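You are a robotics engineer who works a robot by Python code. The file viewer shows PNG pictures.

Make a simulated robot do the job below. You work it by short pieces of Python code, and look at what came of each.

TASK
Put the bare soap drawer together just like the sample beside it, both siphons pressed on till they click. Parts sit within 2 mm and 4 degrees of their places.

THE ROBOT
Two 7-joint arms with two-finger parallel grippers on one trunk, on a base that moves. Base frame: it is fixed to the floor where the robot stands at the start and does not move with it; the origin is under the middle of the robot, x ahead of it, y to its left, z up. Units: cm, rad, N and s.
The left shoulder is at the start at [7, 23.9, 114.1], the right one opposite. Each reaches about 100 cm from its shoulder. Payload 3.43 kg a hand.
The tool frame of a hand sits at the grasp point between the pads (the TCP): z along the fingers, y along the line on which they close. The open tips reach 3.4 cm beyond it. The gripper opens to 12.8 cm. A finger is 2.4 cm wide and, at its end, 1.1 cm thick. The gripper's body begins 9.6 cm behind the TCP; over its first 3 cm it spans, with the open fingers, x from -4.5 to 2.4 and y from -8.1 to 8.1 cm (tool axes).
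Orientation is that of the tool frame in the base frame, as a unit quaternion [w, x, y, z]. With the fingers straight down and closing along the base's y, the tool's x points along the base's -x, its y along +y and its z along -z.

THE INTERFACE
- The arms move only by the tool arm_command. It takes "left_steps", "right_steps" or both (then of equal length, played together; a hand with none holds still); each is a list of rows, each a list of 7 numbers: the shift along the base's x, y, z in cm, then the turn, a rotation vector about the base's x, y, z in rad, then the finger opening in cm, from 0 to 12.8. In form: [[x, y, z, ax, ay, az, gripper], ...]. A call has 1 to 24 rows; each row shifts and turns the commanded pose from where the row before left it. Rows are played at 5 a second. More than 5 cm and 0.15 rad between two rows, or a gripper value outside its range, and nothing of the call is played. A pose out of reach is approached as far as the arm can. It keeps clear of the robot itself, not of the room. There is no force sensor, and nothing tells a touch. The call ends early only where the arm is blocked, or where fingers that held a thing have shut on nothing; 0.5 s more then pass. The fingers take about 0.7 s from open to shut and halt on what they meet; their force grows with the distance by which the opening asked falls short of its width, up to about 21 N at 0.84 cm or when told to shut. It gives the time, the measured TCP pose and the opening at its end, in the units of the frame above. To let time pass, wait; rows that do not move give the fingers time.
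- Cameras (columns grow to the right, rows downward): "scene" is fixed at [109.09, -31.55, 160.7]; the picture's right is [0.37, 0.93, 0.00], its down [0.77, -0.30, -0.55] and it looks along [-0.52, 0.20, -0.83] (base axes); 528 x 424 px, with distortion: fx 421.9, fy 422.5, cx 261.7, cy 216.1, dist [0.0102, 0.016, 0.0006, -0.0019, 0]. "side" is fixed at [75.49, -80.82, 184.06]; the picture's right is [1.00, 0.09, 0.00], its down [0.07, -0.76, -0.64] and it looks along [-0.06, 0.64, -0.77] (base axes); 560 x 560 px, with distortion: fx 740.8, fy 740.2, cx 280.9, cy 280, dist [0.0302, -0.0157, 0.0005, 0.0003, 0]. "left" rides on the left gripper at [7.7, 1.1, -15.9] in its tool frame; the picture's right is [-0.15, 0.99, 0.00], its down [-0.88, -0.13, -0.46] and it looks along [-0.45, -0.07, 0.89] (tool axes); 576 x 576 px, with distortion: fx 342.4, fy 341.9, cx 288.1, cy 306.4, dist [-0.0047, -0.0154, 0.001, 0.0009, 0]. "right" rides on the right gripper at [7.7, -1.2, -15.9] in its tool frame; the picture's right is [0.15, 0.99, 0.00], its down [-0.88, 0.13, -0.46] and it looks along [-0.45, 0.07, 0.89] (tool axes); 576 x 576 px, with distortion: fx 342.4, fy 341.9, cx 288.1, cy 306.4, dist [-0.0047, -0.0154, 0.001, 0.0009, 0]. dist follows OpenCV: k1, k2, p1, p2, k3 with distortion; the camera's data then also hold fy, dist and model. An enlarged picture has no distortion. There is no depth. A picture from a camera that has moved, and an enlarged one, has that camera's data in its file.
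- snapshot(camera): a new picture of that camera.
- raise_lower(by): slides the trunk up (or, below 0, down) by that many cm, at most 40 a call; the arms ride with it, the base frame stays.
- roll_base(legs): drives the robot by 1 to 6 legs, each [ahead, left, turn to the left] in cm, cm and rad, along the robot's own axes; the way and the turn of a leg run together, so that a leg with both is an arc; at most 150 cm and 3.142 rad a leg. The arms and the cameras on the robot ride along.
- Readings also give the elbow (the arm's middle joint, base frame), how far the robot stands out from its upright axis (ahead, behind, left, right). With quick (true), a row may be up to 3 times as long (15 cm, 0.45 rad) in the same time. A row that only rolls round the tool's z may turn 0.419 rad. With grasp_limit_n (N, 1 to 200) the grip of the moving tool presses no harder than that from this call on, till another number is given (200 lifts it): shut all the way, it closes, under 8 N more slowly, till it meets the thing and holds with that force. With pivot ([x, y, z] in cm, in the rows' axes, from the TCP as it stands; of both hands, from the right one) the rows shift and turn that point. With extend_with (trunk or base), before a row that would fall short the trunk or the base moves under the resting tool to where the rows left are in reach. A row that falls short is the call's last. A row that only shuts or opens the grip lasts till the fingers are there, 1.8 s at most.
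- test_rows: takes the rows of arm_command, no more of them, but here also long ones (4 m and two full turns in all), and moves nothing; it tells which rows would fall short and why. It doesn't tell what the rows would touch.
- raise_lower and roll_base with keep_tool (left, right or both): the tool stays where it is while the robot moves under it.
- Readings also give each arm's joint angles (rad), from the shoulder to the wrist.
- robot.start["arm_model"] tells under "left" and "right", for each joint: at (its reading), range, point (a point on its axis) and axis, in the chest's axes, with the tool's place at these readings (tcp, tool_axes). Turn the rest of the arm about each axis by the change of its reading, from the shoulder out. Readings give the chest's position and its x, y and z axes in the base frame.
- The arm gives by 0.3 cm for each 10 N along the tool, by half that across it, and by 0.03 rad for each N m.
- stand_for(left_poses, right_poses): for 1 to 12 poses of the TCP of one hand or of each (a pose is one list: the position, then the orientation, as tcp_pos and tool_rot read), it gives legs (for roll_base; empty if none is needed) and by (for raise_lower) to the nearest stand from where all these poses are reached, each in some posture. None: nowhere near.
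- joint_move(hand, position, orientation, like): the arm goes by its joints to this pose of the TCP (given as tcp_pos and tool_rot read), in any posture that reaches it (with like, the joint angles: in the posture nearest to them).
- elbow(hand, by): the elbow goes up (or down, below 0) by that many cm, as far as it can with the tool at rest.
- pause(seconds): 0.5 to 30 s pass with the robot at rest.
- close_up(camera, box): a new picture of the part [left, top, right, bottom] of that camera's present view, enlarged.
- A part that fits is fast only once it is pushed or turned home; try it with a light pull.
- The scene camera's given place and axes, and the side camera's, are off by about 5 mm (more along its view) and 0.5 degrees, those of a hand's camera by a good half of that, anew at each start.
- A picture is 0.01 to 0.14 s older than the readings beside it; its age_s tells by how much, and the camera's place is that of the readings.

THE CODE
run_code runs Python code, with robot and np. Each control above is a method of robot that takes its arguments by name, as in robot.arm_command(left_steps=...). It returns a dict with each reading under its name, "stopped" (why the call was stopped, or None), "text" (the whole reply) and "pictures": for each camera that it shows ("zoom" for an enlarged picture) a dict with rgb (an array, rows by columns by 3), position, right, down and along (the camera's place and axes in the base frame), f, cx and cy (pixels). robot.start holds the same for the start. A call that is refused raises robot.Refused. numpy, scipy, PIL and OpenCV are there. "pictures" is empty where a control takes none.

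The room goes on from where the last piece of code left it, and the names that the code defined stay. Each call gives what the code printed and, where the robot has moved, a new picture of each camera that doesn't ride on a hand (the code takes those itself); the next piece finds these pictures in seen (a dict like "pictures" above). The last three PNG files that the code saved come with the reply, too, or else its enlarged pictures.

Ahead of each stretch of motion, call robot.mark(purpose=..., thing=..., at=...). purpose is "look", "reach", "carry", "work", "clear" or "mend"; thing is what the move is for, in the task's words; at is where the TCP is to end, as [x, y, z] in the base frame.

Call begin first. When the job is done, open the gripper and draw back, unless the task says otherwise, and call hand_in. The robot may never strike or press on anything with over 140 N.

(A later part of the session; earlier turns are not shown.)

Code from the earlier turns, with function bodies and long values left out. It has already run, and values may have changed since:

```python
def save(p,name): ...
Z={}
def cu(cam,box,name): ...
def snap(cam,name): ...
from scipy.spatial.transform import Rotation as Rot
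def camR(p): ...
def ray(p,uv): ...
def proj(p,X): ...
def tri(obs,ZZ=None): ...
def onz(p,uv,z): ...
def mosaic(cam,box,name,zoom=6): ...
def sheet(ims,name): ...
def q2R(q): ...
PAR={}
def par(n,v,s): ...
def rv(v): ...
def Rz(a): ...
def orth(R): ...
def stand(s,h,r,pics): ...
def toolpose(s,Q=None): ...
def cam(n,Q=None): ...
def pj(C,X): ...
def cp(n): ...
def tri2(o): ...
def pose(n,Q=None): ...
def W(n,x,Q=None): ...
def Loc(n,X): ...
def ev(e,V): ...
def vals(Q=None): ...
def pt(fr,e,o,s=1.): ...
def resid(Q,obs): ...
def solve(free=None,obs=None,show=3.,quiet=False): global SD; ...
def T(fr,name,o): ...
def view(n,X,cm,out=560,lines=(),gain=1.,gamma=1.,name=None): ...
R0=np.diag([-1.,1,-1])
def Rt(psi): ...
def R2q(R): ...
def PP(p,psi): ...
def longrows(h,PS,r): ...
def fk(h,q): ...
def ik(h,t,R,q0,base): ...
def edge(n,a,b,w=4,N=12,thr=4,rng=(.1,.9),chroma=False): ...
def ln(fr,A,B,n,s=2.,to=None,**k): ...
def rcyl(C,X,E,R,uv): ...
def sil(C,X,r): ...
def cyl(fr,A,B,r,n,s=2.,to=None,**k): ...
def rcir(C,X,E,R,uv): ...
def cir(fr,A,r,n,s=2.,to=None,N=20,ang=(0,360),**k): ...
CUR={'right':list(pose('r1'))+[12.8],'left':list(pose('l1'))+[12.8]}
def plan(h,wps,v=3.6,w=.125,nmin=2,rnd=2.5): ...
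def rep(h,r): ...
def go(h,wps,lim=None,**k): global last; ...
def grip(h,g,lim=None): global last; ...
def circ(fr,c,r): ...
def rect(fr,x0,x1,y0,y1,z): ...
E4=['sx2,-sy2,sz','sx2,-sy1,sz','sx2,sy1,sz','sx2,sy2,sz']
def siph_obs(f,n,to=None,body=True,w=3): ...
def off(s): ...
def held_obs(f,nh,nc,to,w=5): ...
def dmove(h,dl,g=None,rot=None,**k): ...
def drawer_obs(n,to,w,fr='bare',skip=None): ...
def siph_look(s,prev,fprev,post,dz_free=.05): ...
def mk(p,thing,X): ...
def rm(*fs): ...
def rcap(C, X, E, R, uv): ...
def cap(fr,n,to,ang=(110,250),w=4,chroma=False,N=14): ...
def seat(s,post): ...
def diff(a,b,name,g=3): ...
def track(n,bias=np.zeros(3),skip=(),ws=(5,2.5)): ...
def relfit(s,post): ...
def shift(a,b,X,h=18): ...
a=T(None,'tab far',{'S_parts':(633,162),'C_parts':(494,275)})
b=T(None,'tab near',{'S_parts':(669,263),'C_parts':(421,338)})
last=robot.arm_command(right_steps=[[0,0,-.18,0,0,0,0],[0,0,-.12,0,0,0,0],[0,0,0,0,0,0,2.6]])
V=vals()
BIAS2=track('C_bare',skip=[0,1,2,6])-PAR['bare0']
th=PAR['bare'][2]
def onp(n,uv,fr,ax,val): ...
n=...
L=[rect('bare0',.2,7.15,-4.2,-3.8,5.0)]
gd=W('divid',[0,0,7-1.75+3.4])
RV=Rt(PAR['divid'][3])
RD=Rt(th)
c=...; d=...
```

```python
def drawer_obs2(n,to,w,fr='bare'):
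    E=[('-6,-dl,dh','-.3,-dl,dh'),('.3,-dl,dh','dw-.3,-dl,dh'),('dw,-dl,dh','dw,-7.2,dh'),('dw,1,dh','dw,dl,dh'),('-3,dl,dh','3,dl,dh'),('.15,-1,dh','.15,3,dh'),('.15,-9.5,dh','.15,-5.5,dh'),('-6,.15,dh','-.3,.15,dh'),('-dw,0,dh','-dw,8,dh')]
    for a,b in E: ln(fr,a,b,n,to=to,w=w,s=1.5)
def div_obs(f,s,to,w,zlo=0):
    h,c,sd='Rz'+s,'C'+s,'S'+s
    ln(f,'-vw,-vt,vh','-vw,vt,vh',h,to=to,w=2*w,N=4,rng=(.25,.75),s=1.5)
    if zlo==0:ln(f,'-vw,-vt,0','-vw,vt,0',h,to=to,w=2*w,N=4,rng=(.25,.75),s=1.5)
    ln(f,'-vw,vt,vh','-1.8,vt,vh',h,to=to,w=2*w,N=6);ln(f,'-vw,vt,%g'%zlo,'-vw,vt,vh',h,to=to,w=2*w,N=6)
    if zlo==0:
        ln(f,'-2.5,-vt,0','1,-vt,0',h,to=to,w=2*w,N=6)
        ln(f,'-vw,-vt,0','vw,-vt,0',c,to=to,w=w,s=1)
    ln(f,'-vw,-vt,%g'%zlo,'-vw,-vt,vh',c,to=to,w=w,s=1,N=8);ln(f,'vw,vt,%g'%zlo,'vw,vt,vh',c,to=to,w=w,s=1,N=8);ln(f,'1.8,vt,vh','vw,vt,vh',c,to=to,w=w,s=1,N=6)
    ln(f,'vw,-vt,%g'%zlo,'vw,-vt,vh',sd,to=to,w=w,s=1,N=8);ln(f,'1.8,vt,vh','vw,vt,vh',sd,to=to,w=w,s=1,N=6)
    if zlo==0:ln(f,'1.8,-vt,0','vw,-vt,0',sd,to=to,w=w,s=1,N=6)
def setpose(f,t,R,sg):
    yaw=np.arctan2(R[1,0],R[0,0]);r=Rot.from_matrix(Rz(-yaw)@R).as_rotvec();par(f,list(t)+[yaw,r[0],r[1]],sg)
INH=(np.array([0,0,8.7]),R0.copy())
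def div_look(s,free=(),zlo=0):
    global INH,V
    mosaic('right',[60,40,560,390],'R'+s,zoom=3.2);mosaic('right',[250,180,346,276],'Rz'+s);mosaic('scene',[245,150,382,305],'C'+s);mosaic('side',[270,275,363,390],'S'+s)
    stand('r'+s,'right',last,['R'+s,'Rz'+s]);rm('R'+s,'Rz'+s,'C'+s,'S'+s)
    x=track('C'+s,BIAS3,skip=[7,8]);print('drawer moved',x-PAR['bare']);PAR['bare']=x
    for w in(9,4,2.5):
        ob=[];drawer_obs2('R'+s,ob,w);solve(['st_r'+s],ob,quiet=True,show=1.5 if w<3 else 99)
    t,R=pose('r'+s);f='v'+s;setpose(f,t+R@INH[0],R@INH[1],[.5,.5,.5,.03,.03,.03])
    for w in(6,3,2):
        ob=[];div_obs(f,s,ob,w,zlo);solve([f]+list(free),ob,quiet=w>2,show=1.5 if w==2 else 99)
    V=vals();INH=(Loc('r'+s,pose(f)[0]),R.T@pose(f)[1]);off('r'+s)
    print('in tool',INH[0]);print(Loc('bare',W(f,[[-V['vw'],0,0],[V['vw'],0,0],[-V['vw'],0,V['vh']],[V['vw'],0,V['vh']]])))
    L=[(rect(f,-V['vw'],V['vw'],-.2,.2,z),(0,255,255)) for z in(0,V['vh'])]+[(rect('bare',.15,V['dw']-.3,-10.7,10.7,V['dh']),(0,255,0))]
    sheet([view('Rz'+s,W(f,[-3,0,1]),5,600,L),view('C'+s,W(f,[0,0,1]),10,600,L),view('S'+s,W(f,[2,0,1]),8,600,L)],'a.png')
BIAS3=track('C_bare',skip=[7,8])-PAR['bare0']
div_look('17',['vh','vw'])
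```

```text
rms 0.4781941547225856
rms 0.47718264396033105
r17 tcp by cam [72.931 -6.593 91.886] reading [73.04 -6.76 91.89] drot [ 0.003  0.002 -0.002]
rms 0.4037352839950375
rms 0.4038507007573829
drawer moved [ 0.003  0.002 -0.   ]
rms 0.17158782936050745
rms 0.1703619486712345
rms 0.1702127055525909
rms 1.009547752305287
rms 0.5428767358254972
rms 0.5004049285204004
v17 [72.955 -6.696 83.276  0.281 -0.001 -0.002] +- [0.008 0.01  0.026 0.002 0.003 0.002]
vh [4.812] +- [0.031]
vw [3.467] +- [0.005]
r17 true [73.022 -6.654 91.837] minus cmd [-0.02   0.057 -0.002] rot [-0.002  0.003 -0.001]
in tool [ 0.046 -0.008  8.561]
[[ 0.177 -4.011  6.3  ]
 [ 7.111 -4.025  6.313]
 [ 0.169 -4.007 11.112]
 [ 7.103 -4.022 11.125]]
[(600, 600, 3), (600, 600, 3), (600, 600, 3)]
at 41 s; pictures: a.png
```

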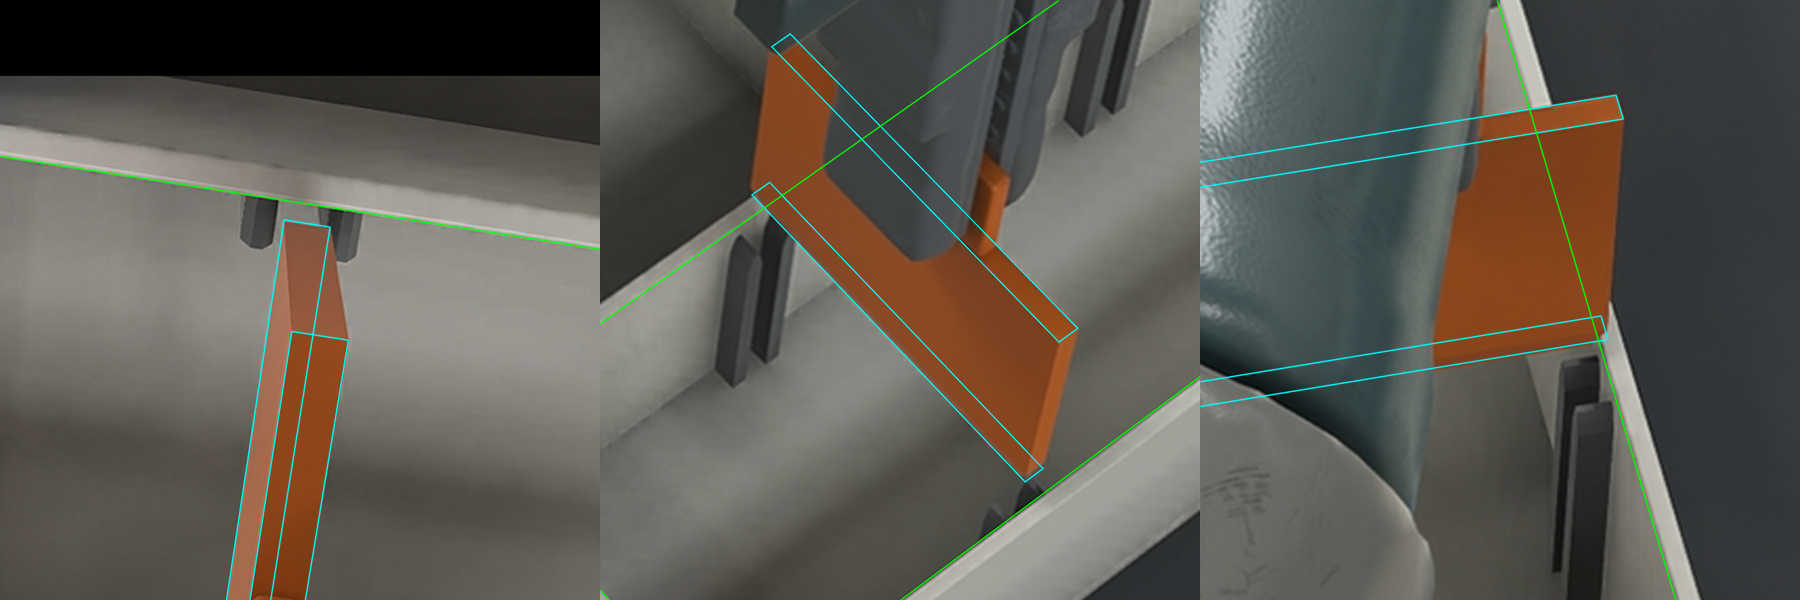

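```python
dmove('right',[.02,.02,-2.0],v=.7)
div_look('18',zlo=1.8)
```

```text
6 rows stopped None | t 42.5 | tcp [73.08, -6.7, 89.89] err [ 0.024 -0.014  0.051] rot err [ 0.    -0.002 -0.   ] | open 0.32 | q [1.37, 0.859, -1.311, 2.053, -1.644, 1.723, -1.981] | chest [15.42, 2.98, 114.04]
r18 tcp by cam [72.973 -6.738 89.964] reading [73.08 -6.7  89.89] drot [ 0.001 -0.001 -0.002]
rms 0.41365874565448485
rms 0.41280370771664154
drawer moved [ 0.  0. -0.]
rms 0.21195938629389943
rms 0.2110797984316095
rms 0.21114728290884055
rms 0.8343174099546627
rms 0.3096133097791602
rms 0.3127847535135239
v18 [72.959 -6.704 81.34   0.284 -0.001 -0.005] +- [0.019 0.023 0.026 0.003 0.006 0.004]
r18 true [73.001 -6.694 89.912] minus cmd [-0.055 -0.008  0.073] rot [ 0.    -0.    -0.001]
in tool [ 0.045 -0.     8.573]
[[ 0.178 -4.034  4.353]
 [ 7.112 -4.021  4.388]
 [ 0.154 -4.031  9.165]
 [ 7.088 -4.018  9.199]]
[(600, 600, 3), (600, 600, 3), (600, 600, 3)]
at 43 s; pictures: scene, side, a.png
```

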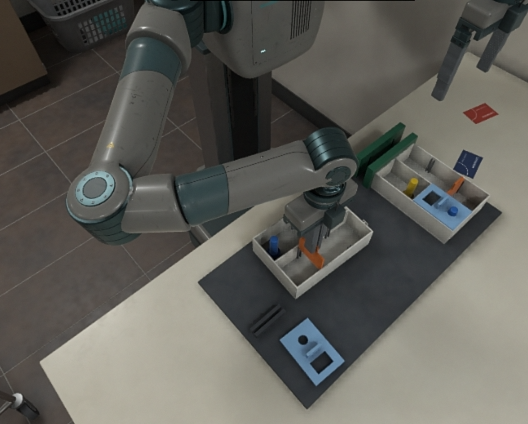

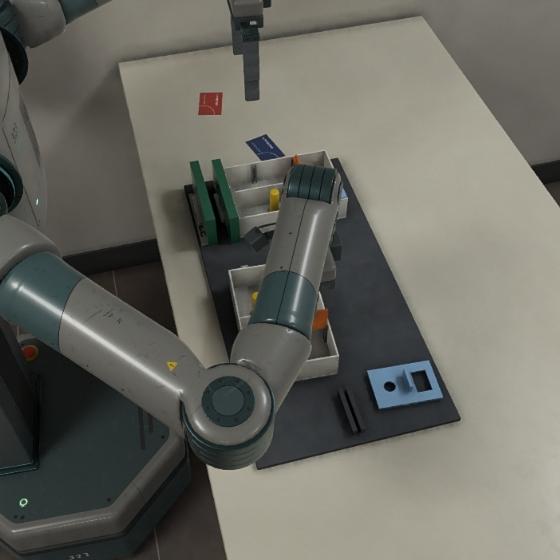

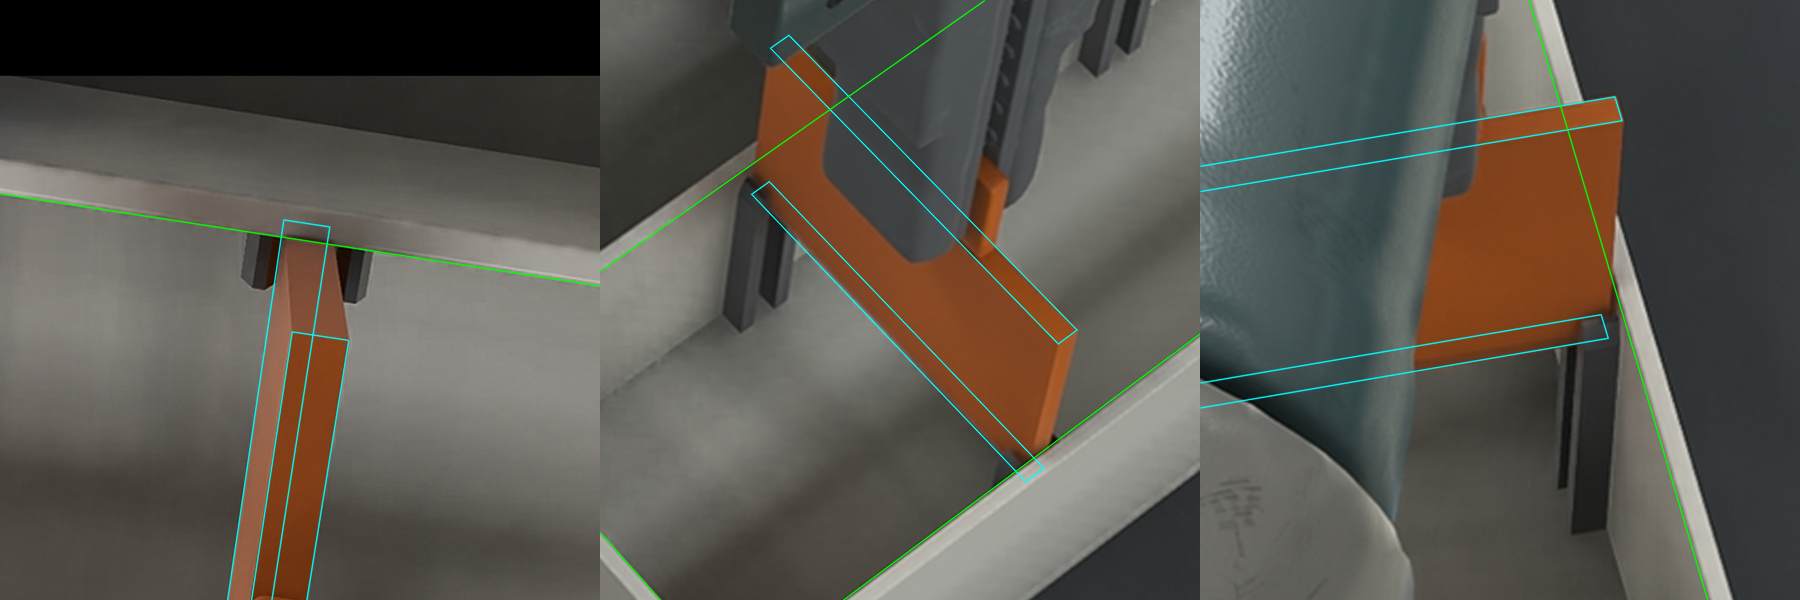

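```python
dmove('right',[.03,.02,-4.0],v=1.1)
div_look('19',zlo=4)
```

```text
7 rows stopped None | t 44.2 | tcp [72.97, -6.78, 85.92] err [-0.109 -0.121  0.081] rot err [-0.002 -0.    -0.   ] | open 0.32 | q [1.306, 0.859, -1.339, 2.046, -1.716, 1.674, -1.991] | chest [15.39, 2.98, 114.05]
r19 tcp by cam [72.875 -6.745 86.051] reading [72.97 -6.78 85.92] drot [-0.001 -0.001 -0.004]
rms 0.9622409319270288
rms 0.34022940658301337
drawer moved [-0.035 -0.033 -0.003]
rms 0.21095627773071077
rms 0.22904930947514088
rms 0.22824084775082373
rms 1.1774970477538471
rms 1.0134911350634093
rms 0.78456785974708
v19 [73.356 -6.835 77.37   0.271 -0.042 -0.07 ] +- [0.062 0.11  0.035 0.004 0.025 0.01 ]
r19 true [72.967 -6.721 86.05 ] minus cmd [-0.112 -0.062  0.21 ] rot [-0.002  0.001 -0.002]
in tool [-0.359 -0.203  8.679]
[[ 0.585 -4.206  0.157]
 [ 7.502 -4.255  0.644]
 [ 0.249 -4.002  4.953]
 [ 7.165 -4.051  5.44 ]]
[(600, 600, 3), (600, 600, 3), (600, 600, 3)]
at 44 s; pictures: scene, side, a.png
```

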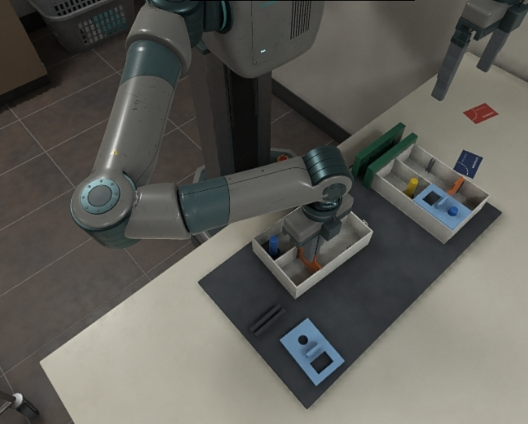

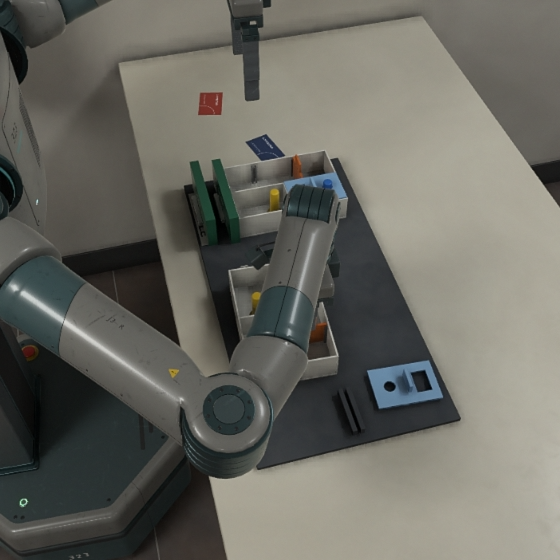

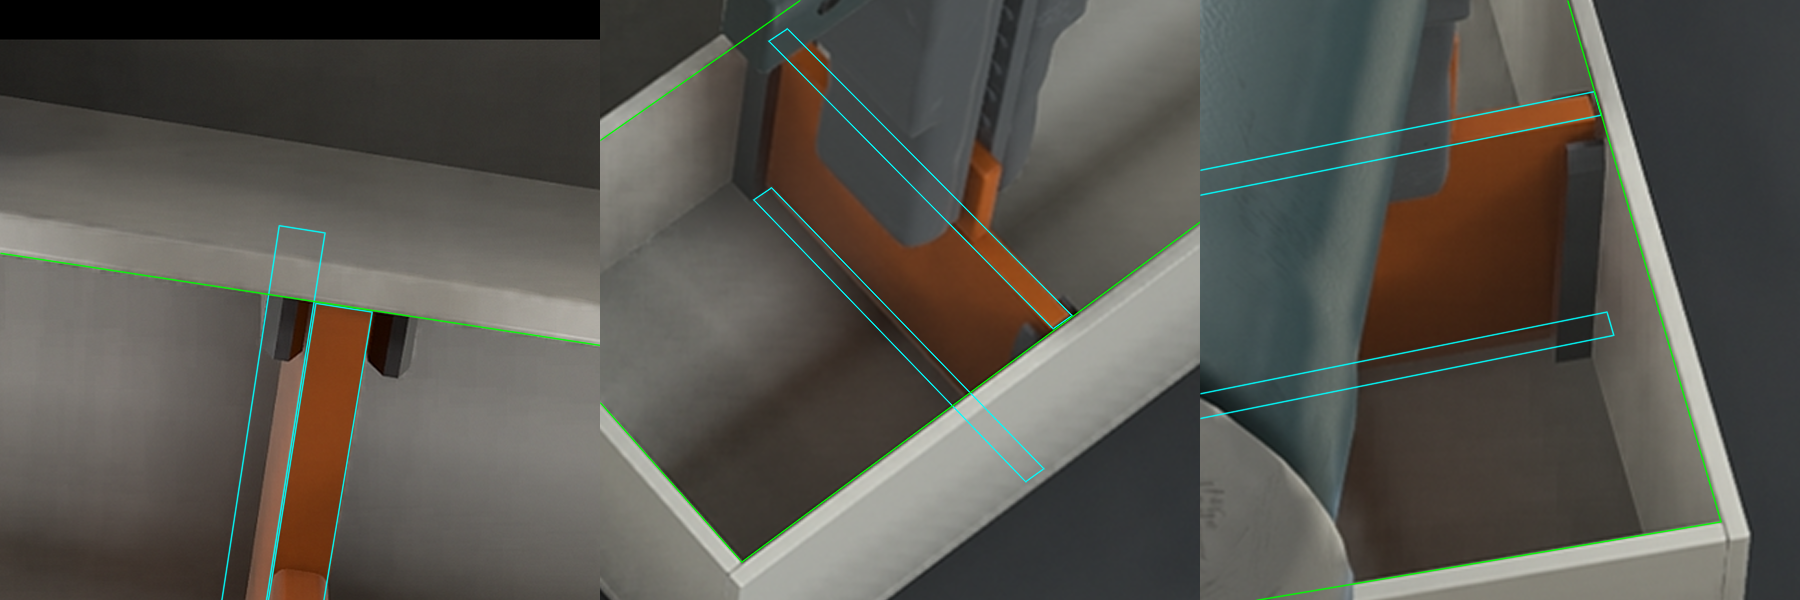

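```python
a=T('cover','handle far',{'S_parts':(958,85),'C_parts':(771,511)});b=T('cover','handle near',{'S_parts':(996,191),'C_parts':(690,578)})
HY=Loc('cover',(a+b)/2)[1];gc=W('cover',[0,HY,4.6]);RC=Rt(PAR['cover'][2])
mk('clear','orange divider',CUR['right'][0]+[0,0,3])
grip('right',1.9)
d=np.array([-.12,-.05,.05]);c=CUR['right'][0]
mk('reach','blue cover',gc)
go('right',[(np.r_[c[:2],91.],RD,1.9),(gc-d+[0,0,5.5],RC,2.2),(gc-d+[0,0,2.4],RC,2.2)],rnd=2.3,w=.145)
mosaic('right',[90,100,500,390],'R20',zoom=3.2);stand('r20','right',last,['R20']);mosaic('scene',[245,150,382,305],'C20');mosaic('side',[215,245,355,395],'S20')
```

```text
handle far [-1.738  0.371  2.7  ] [0.004 0.004]
handle near [1.72  0.381 2.67 ] [0.004 0.004]
stopped None | t 44.8 | tcp [72.9, -6.82, 85.82] err [-0.179 -0.161 -0.019] rot err [-0.004  0.001 -0.002] | open 1.88 | q [1.304, 0.86, -1.34, 2.046, -1.716, 1.674, -1.993] | chest [15.43, 2.98, 114.04]
15 rows stopped None | t 48.3 | tcp [90.21, -13.67, 83.99] err [-0.032  0.061  0.071] rot err [-0.003  0.002  0.005] | open 2.23 | q [1.306, 0.803, -1.292, 1.435, -1.766, 1.63, -0.981] | chest [15.45, 2.97, 114.05]
r20 tcp by cam [ 90.16  -13.645  84.051] reading [ 90.21 -13.67  83.99] drot [ 0.001  0.001 -0.002]
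at 48 s; pictures: scene, side, R20.png, C20.png, S20.png
```

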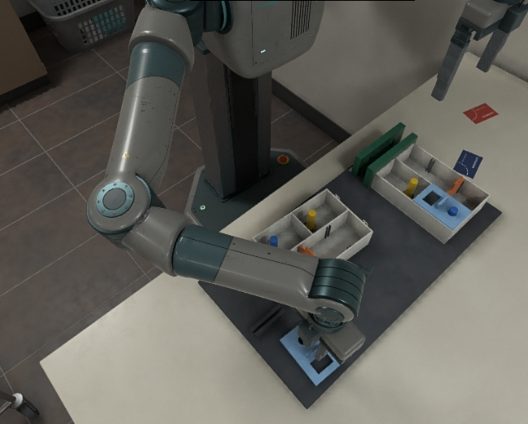

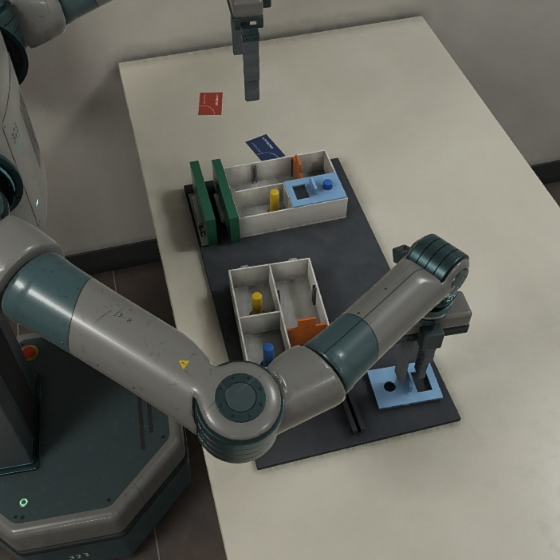

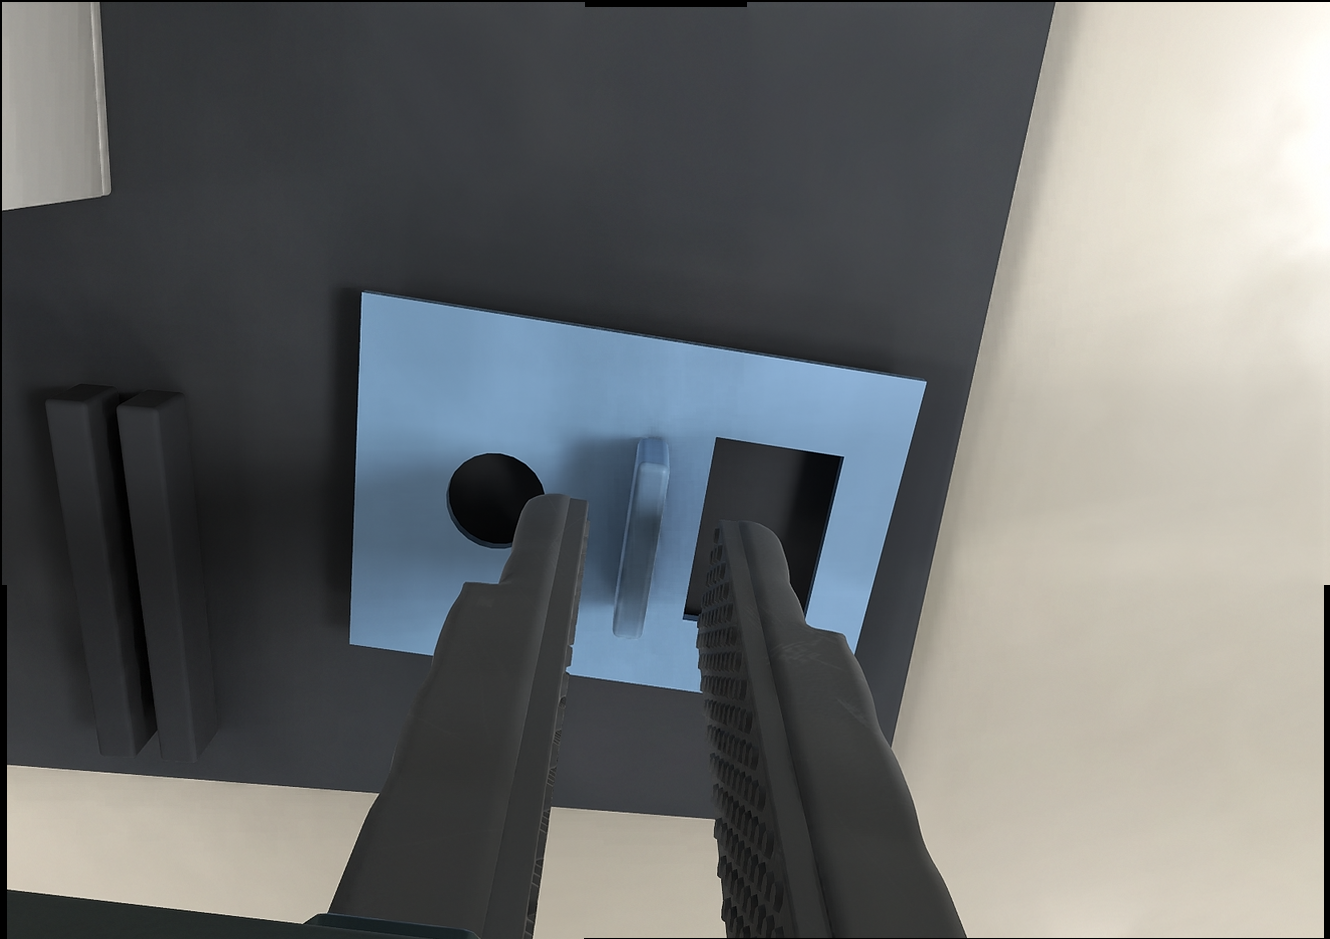

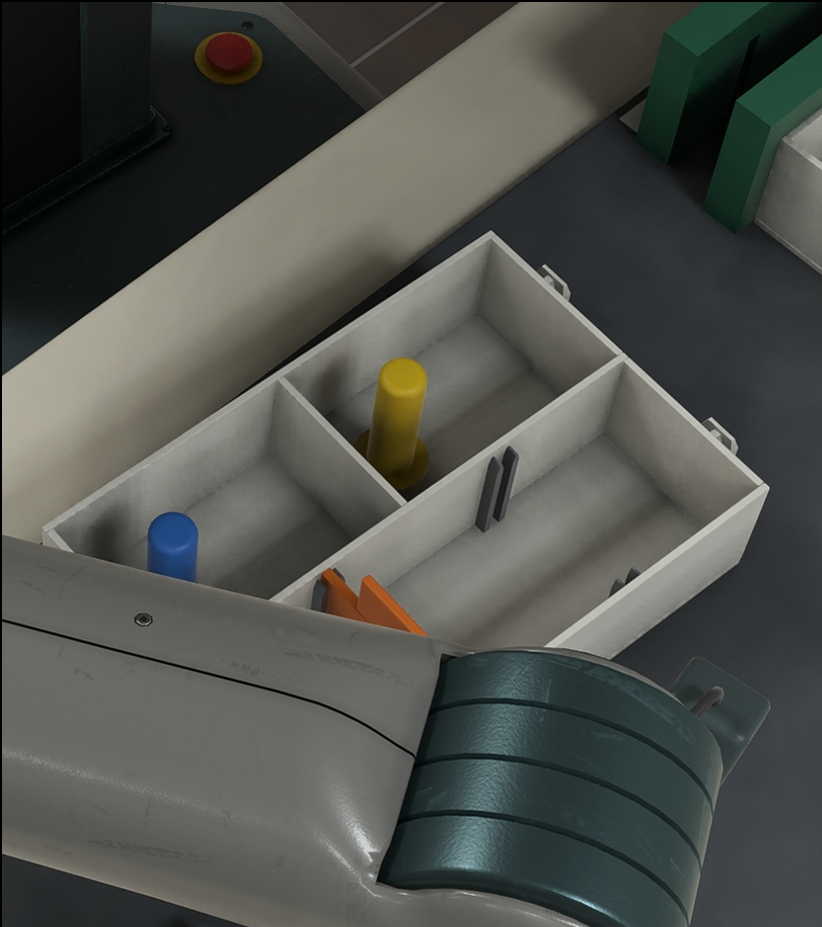

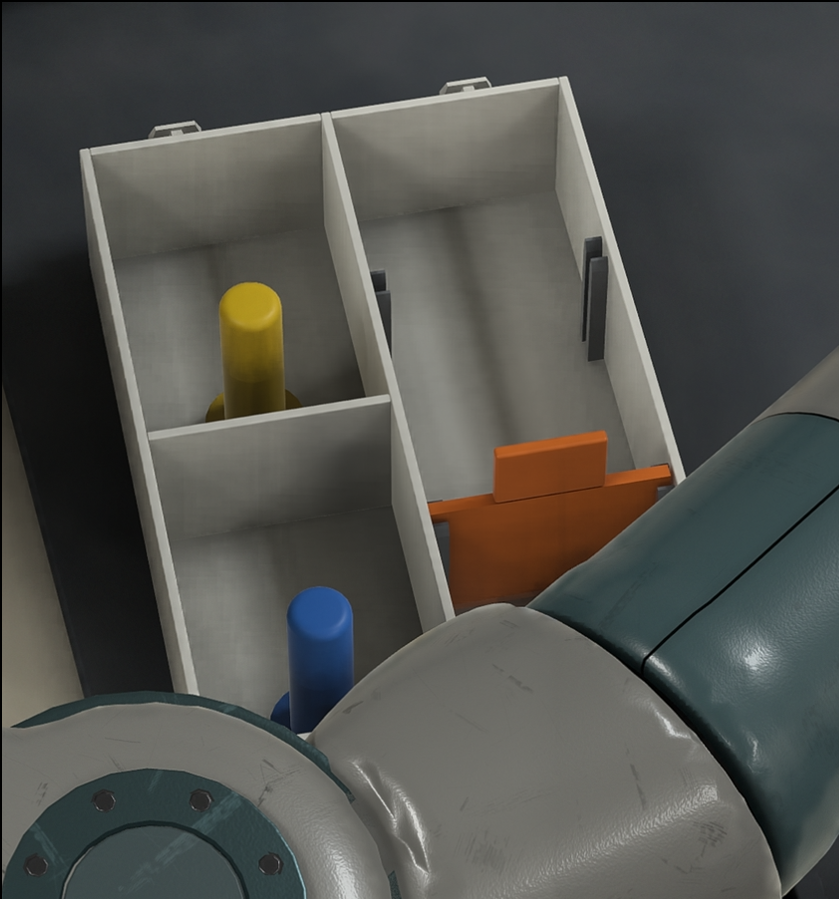

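```python
for post in('pf','pb'):
    par('yy',list(W('bare',[V['px'],V[post],1.25]))+[0],[.2,.2,1,.001]);ob=[];cap('yy','C20',ob);cap('yy','S20',ob);solve(['yy'],ob,quiet=True);print(post,Loc('bare',PAR['yy'][:3]))
ob=[('p','R20','cover',e,np.array(uv,float),1.) for e,uv in {'-cw,-cl,ch':(362,293),'-cw,cl,ch':(927,382),'cw,-cl,ch':(350,644)}.items()]
solve(['st_r20'],ob);d=off('r20');print(Loc('r20',W('cover',[0,HY,2])))
go('right',[(gc-d,RC,1.9)],v=1.5)
grip('right',0)
if .2<last['right_opening']<.9:
    th=PAR['bare'][2];RD=Rt(th)
    tg=W('bare',[-3.675,-5.425+HY,7.3+4.6]);d=np.array([-.06,.06,.04])
    mk('carry','blue cover',W('bare',[-3.675,-5.425+HY,4.8+4.6]))
    c=CUR['right'][0];zt=77+9.8+4.6
    go('right',[(np.r_[c[:2]+[-1,0],zt-.3],rv([0,0,.1])@RC,0),(np.r_[(tg-d)[:2],zt],RD,0),(tg-d,RD,0)],rnd=3.5,v=3.2,w=.14)
    mosaic('right',[60,60,540,390],'R21',zoom=3.2);stand('r21','right',last,['R21']);mosaic('scene',[235,150,382,305],'C21')
```

```text
rms 0.27293728777340504
pf [-3.674  2.851  1.243]
rms 0.1988841854238804
pb [-3.667 -8.005  1.243]
rms 0.3644434380221318
st_r20 [ 0.035 -0.035 -0.072 -0.    -0.    -0.   ] +- [0.017 0.018 0.037 0.002 0.002 0.001]
r20 true [ 90.221 -13.692  83.948] minus cmd [-0.021  0.039  0.029] rot [-0.003  0.003  0.004]
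[-0.048 -0.102  4.979]
4 rows stopped None | t 49.5 | tcp [90.27, -13.86, 81.57] err [ 0.127 -0.04   0.029] rot err [-0.003  0.002 -0.002] | open 1.9 | q [1.272, 0.803, -1.299, 1.422, -1.784, 1.593, -0.983] | chest [15.46, 2.98, 114.05]
stopped None | t 50.0 | tcp [90.26, -13.85, 81.58] err [ 0.117 -0.03   0.039] rot err [-0.006 -0.001 -0.004] | open 0.49 | q [1.271, 0.805, -1.3, 1.429, -1.791, 1.592, -0.977] | chest [15.44, 2.97, 114.05]
17 rows stopped None | t 53.9 | tcp [66.28, -9.83, 88.97] err [ 0.056 -0.015  0.141] rot err [ 0.002 -0.002 -0.005] | open 0.49 | q [1.318, 0.965, -1.292, 2.283, -1.639, 1.712, -1.85] | chest [15.26, 2.83, 114.01]
r21 tcp by cam [66.178 -9.945 88.979] reading [66.28 -9.83 88.97] drot [ 0.002  0.002 -0.002]
at 54 s; pictures: scene, side, R21.png, C21.png
```

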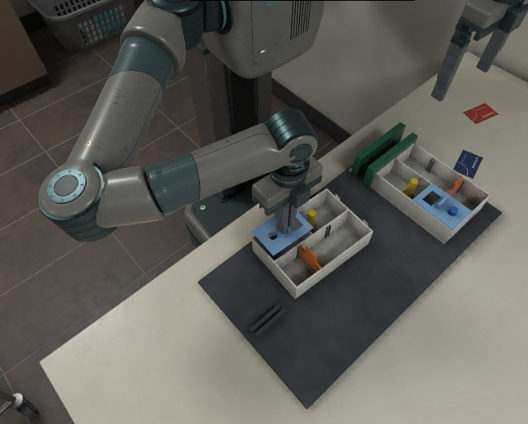

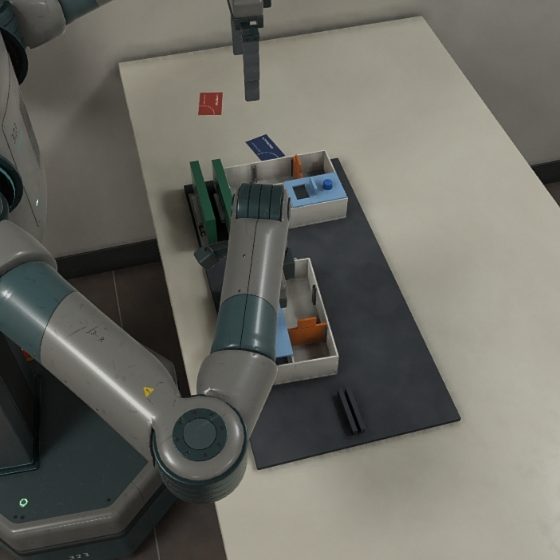

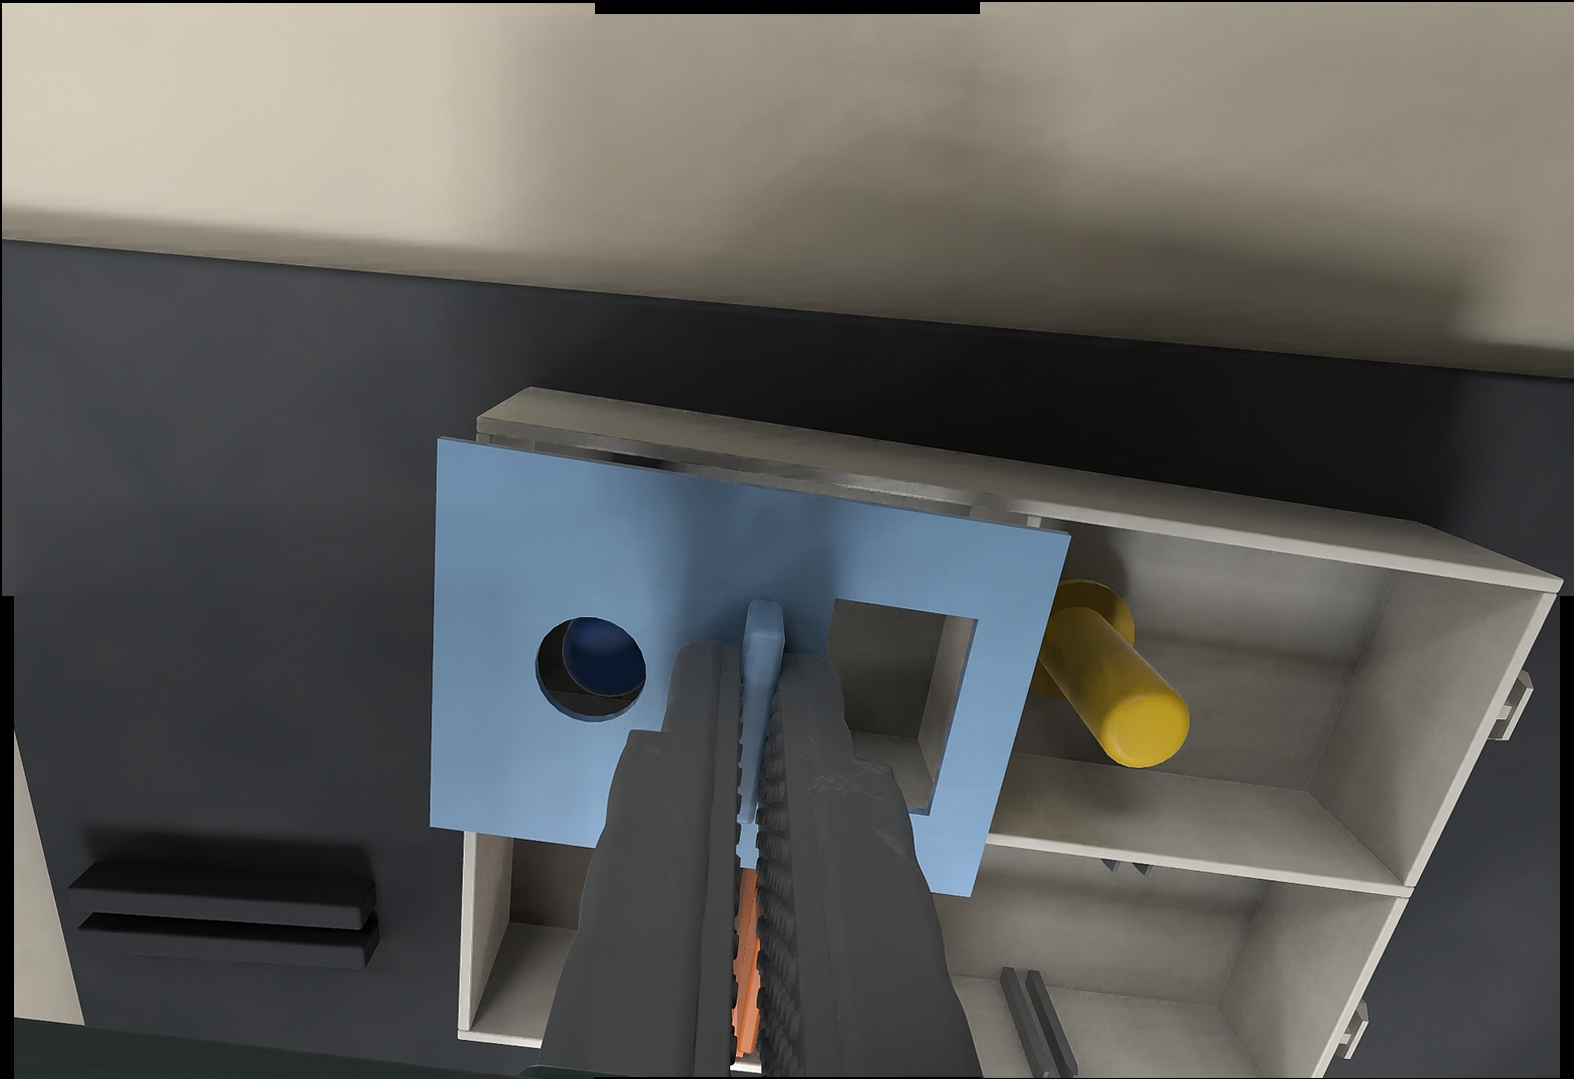

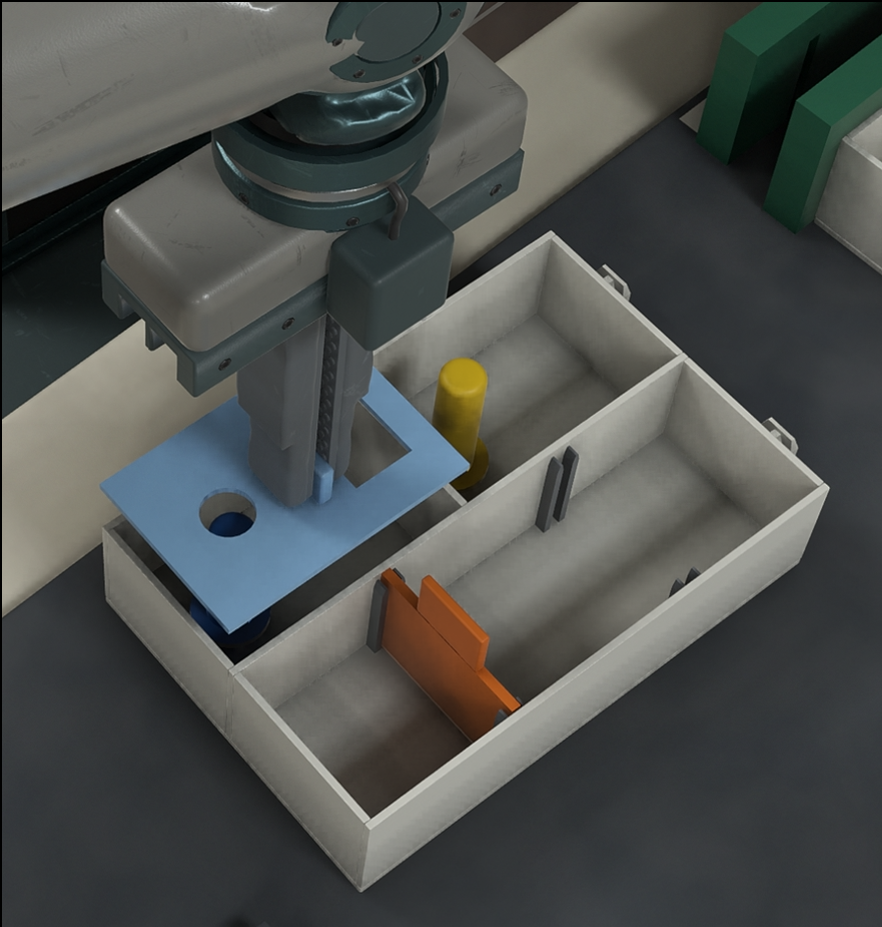

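```python
def drawer_obs3(n,to,w,fr='bare'):
    E=[('-dw+.3,2,dh','-dw+.3,dl-.4,dh'),('-dw,-dl,0.03','-dw,dl,0.03'),('1.7,-dl,dh','dw,-dl,dh'),('-dw+.4,dl-.3,dh','-.3,dl-.3,dh'),('.3,dl-.3,dh','dw-2,dl-.3,dh'),('.15,5,dh','.15,dl-.4,dh'),('dw,-dl,dh','dw,-9,dh')]
    for a,b in E: ln(fr,a,b,n,to=to,w=w,s=1.5)
def cov_obs(f,s,to,w):
    h,c='R'+s,'C'+s
    for a,b in[('-cw,-cl,ch','cw,-cl,ch'),('-cw,cl,ch','cw,cl,ch'),('cw,-cl,ch','cw,-2.5,ch'),('cw,4.8,ch','cw,cl,ch')]:ln(f,a,b,h,to=to,w=w*1.5,s=1.5)
    ln(f,'-cw,-cl,ch-.3','-cw,cl,ch-.3',h,to=to,w=w*1.5,s=3)
    for a,b in[('-cw,-cl,ch','-cw,-.5,ch'),('-2,cl,ch','cw,cl,ch'),('cw,-cl,ch-.3','cw,cl,ch-.3'),('-cw,-cl,ch-.3','cw,-cl,ch-.3')]:ln(f,a,b,c,to=to,w=w,s=1.5 if 'ch-' not in a else 4)
INH=(R0.T@np.array([0,-HY,-4.6]),R0.copy())
BIAS4=track('C_bare',skip=[0,1])-PAR['bare0']
def cov_look(s):
    global INH
    mosaic('right',[60,60,560,390],'R'+s,zoom=3.2);mosaic('scene',[235,150,382,305],'C'+s)
    stand('r'+s,'right',last,['R'+s]);rm('R'+s,'C'+s)
    x=track('C'+s,BIAS4,skip=[0,1]);print('drawer moved',x-PAR['bare']);PAR['bare']=x
    for w in(9,4,2.5):
        ob=[];drawer_obs3('R'+s,ob,w);solve(['st_r'+s],ob,quiet=True,show=1.5 if w<3 else 99)
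    t,R=pose('r'+s);f='cv'+s;setpose(f,t+R@INH[0],R@INH[1],[.5,.5,.5,.03,.03,.03])
    for w in(6,3,2):
        ob=[];cov_obs(f,s,ob,w);solve([f],ob,quiet=w>2,show=1.5 if w==2 else 99)
    INH=(Loc('r'+s,pose(f)[0]),R.T@pose(f)[1]);off('r'+s)
    print('in tool',INH[0],'centre off',Loc('bare',W(f,[0,0,V['ch']]))-[-3.672,-5.422,5.7],'yaw',PAR[f][3]-PAR['bare'][2]);print(Loc('bare',rect(f,-V['cw'],V['cw'],-V['cl'],V['cl'],V['ch']))[:4])
    L=[(rect(f,-V['cw'],V['cw'],-V['cl'],V['cl'],V['ch']),(255,0,0)),(rect('bare',-V['dw'],V['dw'],-V['dl'],V['dl'],V['dh']),(0,255,0))]
    sheet([view('R'+s,W(f,[0,0,1]),15,800,L),view('C'+s,W(f,[0,0,0]),16,800,L)],'a.png')
cov_look('21')
```

```text
rms 0.40220420431245735
rms 0.4002691617353407
r21 tcp by cam [66.178 -9.945 88.979] reading [66.28 -9.83 88.97] drot [ 0.002  0.002 -0.002]
rms 0.42194284708180674
rms 0.42270919605570345
drawer moved [-0.003  0.001 -0.   ]
rms 1.332192750822873
rms 0.8540224608040708
rms 0.7386436340687544
  big ('l', 'R21', 'bare', '(.15,5,dh),(.15,dl-.4,dh)') [-1.607 -1.669 -1.71  -1.741]
rms 0.8176304746028358
rms 0.7624802460800677
rms 0.4022052444389122
cv21 [ 66.207 -10.334  84.387   0.271  -0.015  -0.007] +- [0.012 0.007 0.014 0.002 0.004 0.008]
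r21 true [66.36 -9.85 88.86] minus cmd [ 0.136 -0.035  0.031] rot [-0.003 -0.002 -0.004]
in tool [ 0.283 -0.407  4.474] centre off [-0.123 -0.186  2.597] yaw -0.008778050924328484
[[ -7.517 -10.988   8.352]
 [ -0.168 -11.053   8.403]
 [ -0.072  -0.227   8.242]
 [ -7.421  -0.163   8.191]]
[(800, 800, 3), (800, 800, 3)]
at 54 s; pictures: a.png
```

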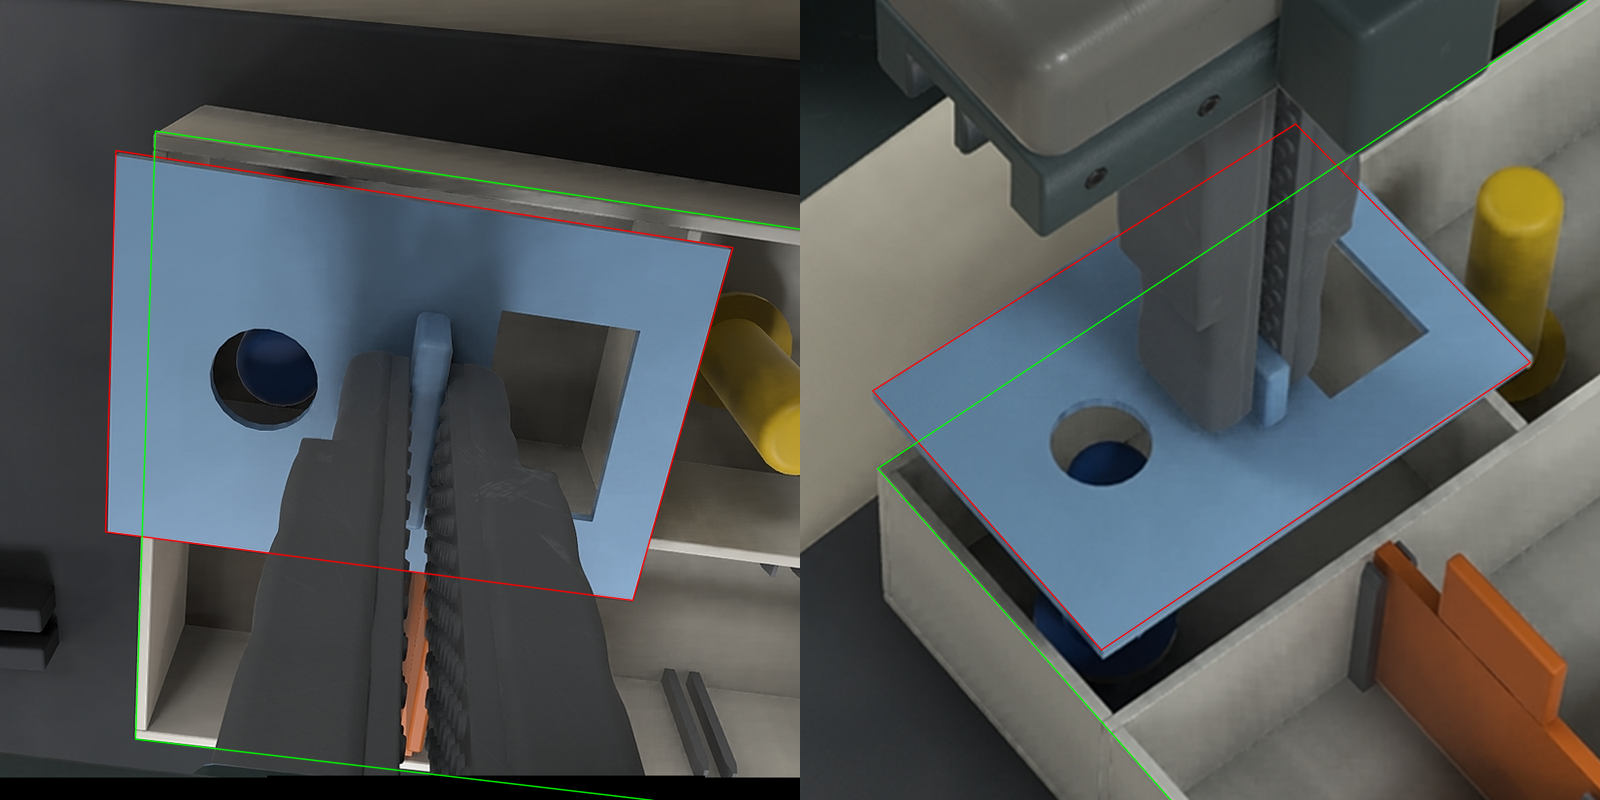

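```python
def pts(n,fr,D,s=1.): return [('p',n,fr,e,np.array(uv,float),s) for e,uv in D.items()]
ob=pts('R21','bare',{'-dw,-dl,dh':(477,416),'-dw,-dl,0':(531,387),'-dw,dl,dh':(1564,578),'-dw,dl,0':(1418,520),'mw,dl,dh':(1413,892),'dw,-dl,dh':(458,1039)},1.2)
ob+=pts('C21','r21',{E4[0]:(224,364),E4[1]:(288,323),E4[3]:(496,189)},1.2)
ob+=pts('R21','cv21',{'-cw,-cl,ch':(437,439),'-cw,cl,ch':(1071,536),'cw,cl,ch':(970,897),'cw,-cl,ch':(430,826),'0,chy,ch':(590.5,669.5)})
ob+=pts('C21','cv21',{'-cw,-cl,ch':(100,485),'cw,cl,ch':(469,466),'cw,-cl,ch':(229,629),'0,chy,ch':(228,513)})
par('yy',list(W('bare',[V['px'],V['pf'],1.22]))+[0],1);cap('yy','R21',ob,w=6)
solve(['st_r21','cv21'],ob,show=1.2);f='cv21'
print('centre off',Loc('bare',W(f,[0,0,V['ch']]))-[-3.672,-5.422,5.7],'yaw',PAR[f][3]-PAR['bare'][2])
drawer_obs3('R21',ob,2.5);cov_obs(f,'21',ob,2.5);solve(['st_r21','cv21'],ob,show=1.2)
print('centre off',Loc('bare',W(f,[0,0,V['ch']]))-[-3.672,-5.422,5.7],'yaw',PAR[f][3]-PAR['bare'][2]);off('r21')
INH=(Loc('r21',pose(f)[0]),pose('r21')[1].T@pose(f)[1]);print(INH[0])
L=[(rect(f,-V['cw'],V['cw'],-V['cl'],V['cl'],V['ch']),(255,0,0)),(rect('bare',-V['dw'],V['dw'],-V['dl'],V['dl'],V['dh']),(0,255,0))]
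sheet([view('R21',W(f,[0,4,1]),22,800,L),view('C21',W(f,[0,0,0]),16,800,L)],'a.png')
```

```text
rms 1.1939732685913114
  big ('p', 'R21', 'bare', '-dw,-dl,0') [-2.961  0.309]
  big ('p', 'R21', 'bare', '-dw,dl,dh') [1.321 2.621]
  big ('p', 'R21', 'bare', '-dw,dl,0') [1.921 2.886]
  big ('p', 'R21', 'bare', 'mw,dl,dh') [-0.19   2.009]
  big ('k', 'R21', 'yy', '0,0,SH,sr,er') [1.772 1.659 1.498 1.539]
st_r21 [ 0.08   0.032  0.054  0.001 -0.002  0.002] +- [0.011 0.012 0.019 0.001 0.001 0.001]
cv21 [ 66.177 -10.303  84.404   0.275   0.003   0.002] +- [0.013 0.012 0.026 0.002 0.004 0.006]
centre off [-0.135 -0.164  2.614] yaw -0.004145204947102632
rms 0.748506889924906
  big ('p', 'R21', 'bare', '-dw,-dl,dh') [-0.754  2.504]
  big ('p', 'R21', 'bare', '-dw,-dl,0') [-3.272  1.663]
  big ('p', 'R21', 'bare', '-dw,dl,dh') [0.692 3.467]
  big ('p', 'R21', 'bare', '-dw,dl,0') [1.256 3.954]
  big ('p', 'R21', 'bare', 'mw,dl,dh') [-0.358  2.919]
  big ('p', 'R21', 'bare', 'dw,-dl,dh') [-0.779  2.246]
  big ('p', 'R21', 'cv21', 'cw,cl,ch') [-0.035  3.207]
  big ('p', 'R21', 'cv21', 'cw,-cl,ch') [-0.431  3.11 ]
  big ('p', 'R21', 'cv21', '0,chy,ch') [-0.738  3.471]
  big ('p', 'C21', 'cv21', 'cw,cl,ch') [-0.07  -2.614]
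st_r21 [0.068 0.031 0.043 0.001 0.    0.001] +- [0.01  0.009 0.011 0.001 0.001 0.001]
cv21 [ 66.178 -10.3    84.468   0.276   0.006  -0.001] +- [0.008 0.008 0.014 0.001 0.003 0.004]
centre off [-0.137 -0.164  2.679] yaw -0.003900336598023302
r21 true [66.297 -9.857 89.018] minus cmd [ 0.073 -0.042  0.189] rot [ 0.004 -0.    -0.005]
[ 0.242 -0.412  4.548]
[(800, 800, 3), (800, 800, 3)]
at 54 s; pictures: a.png
```

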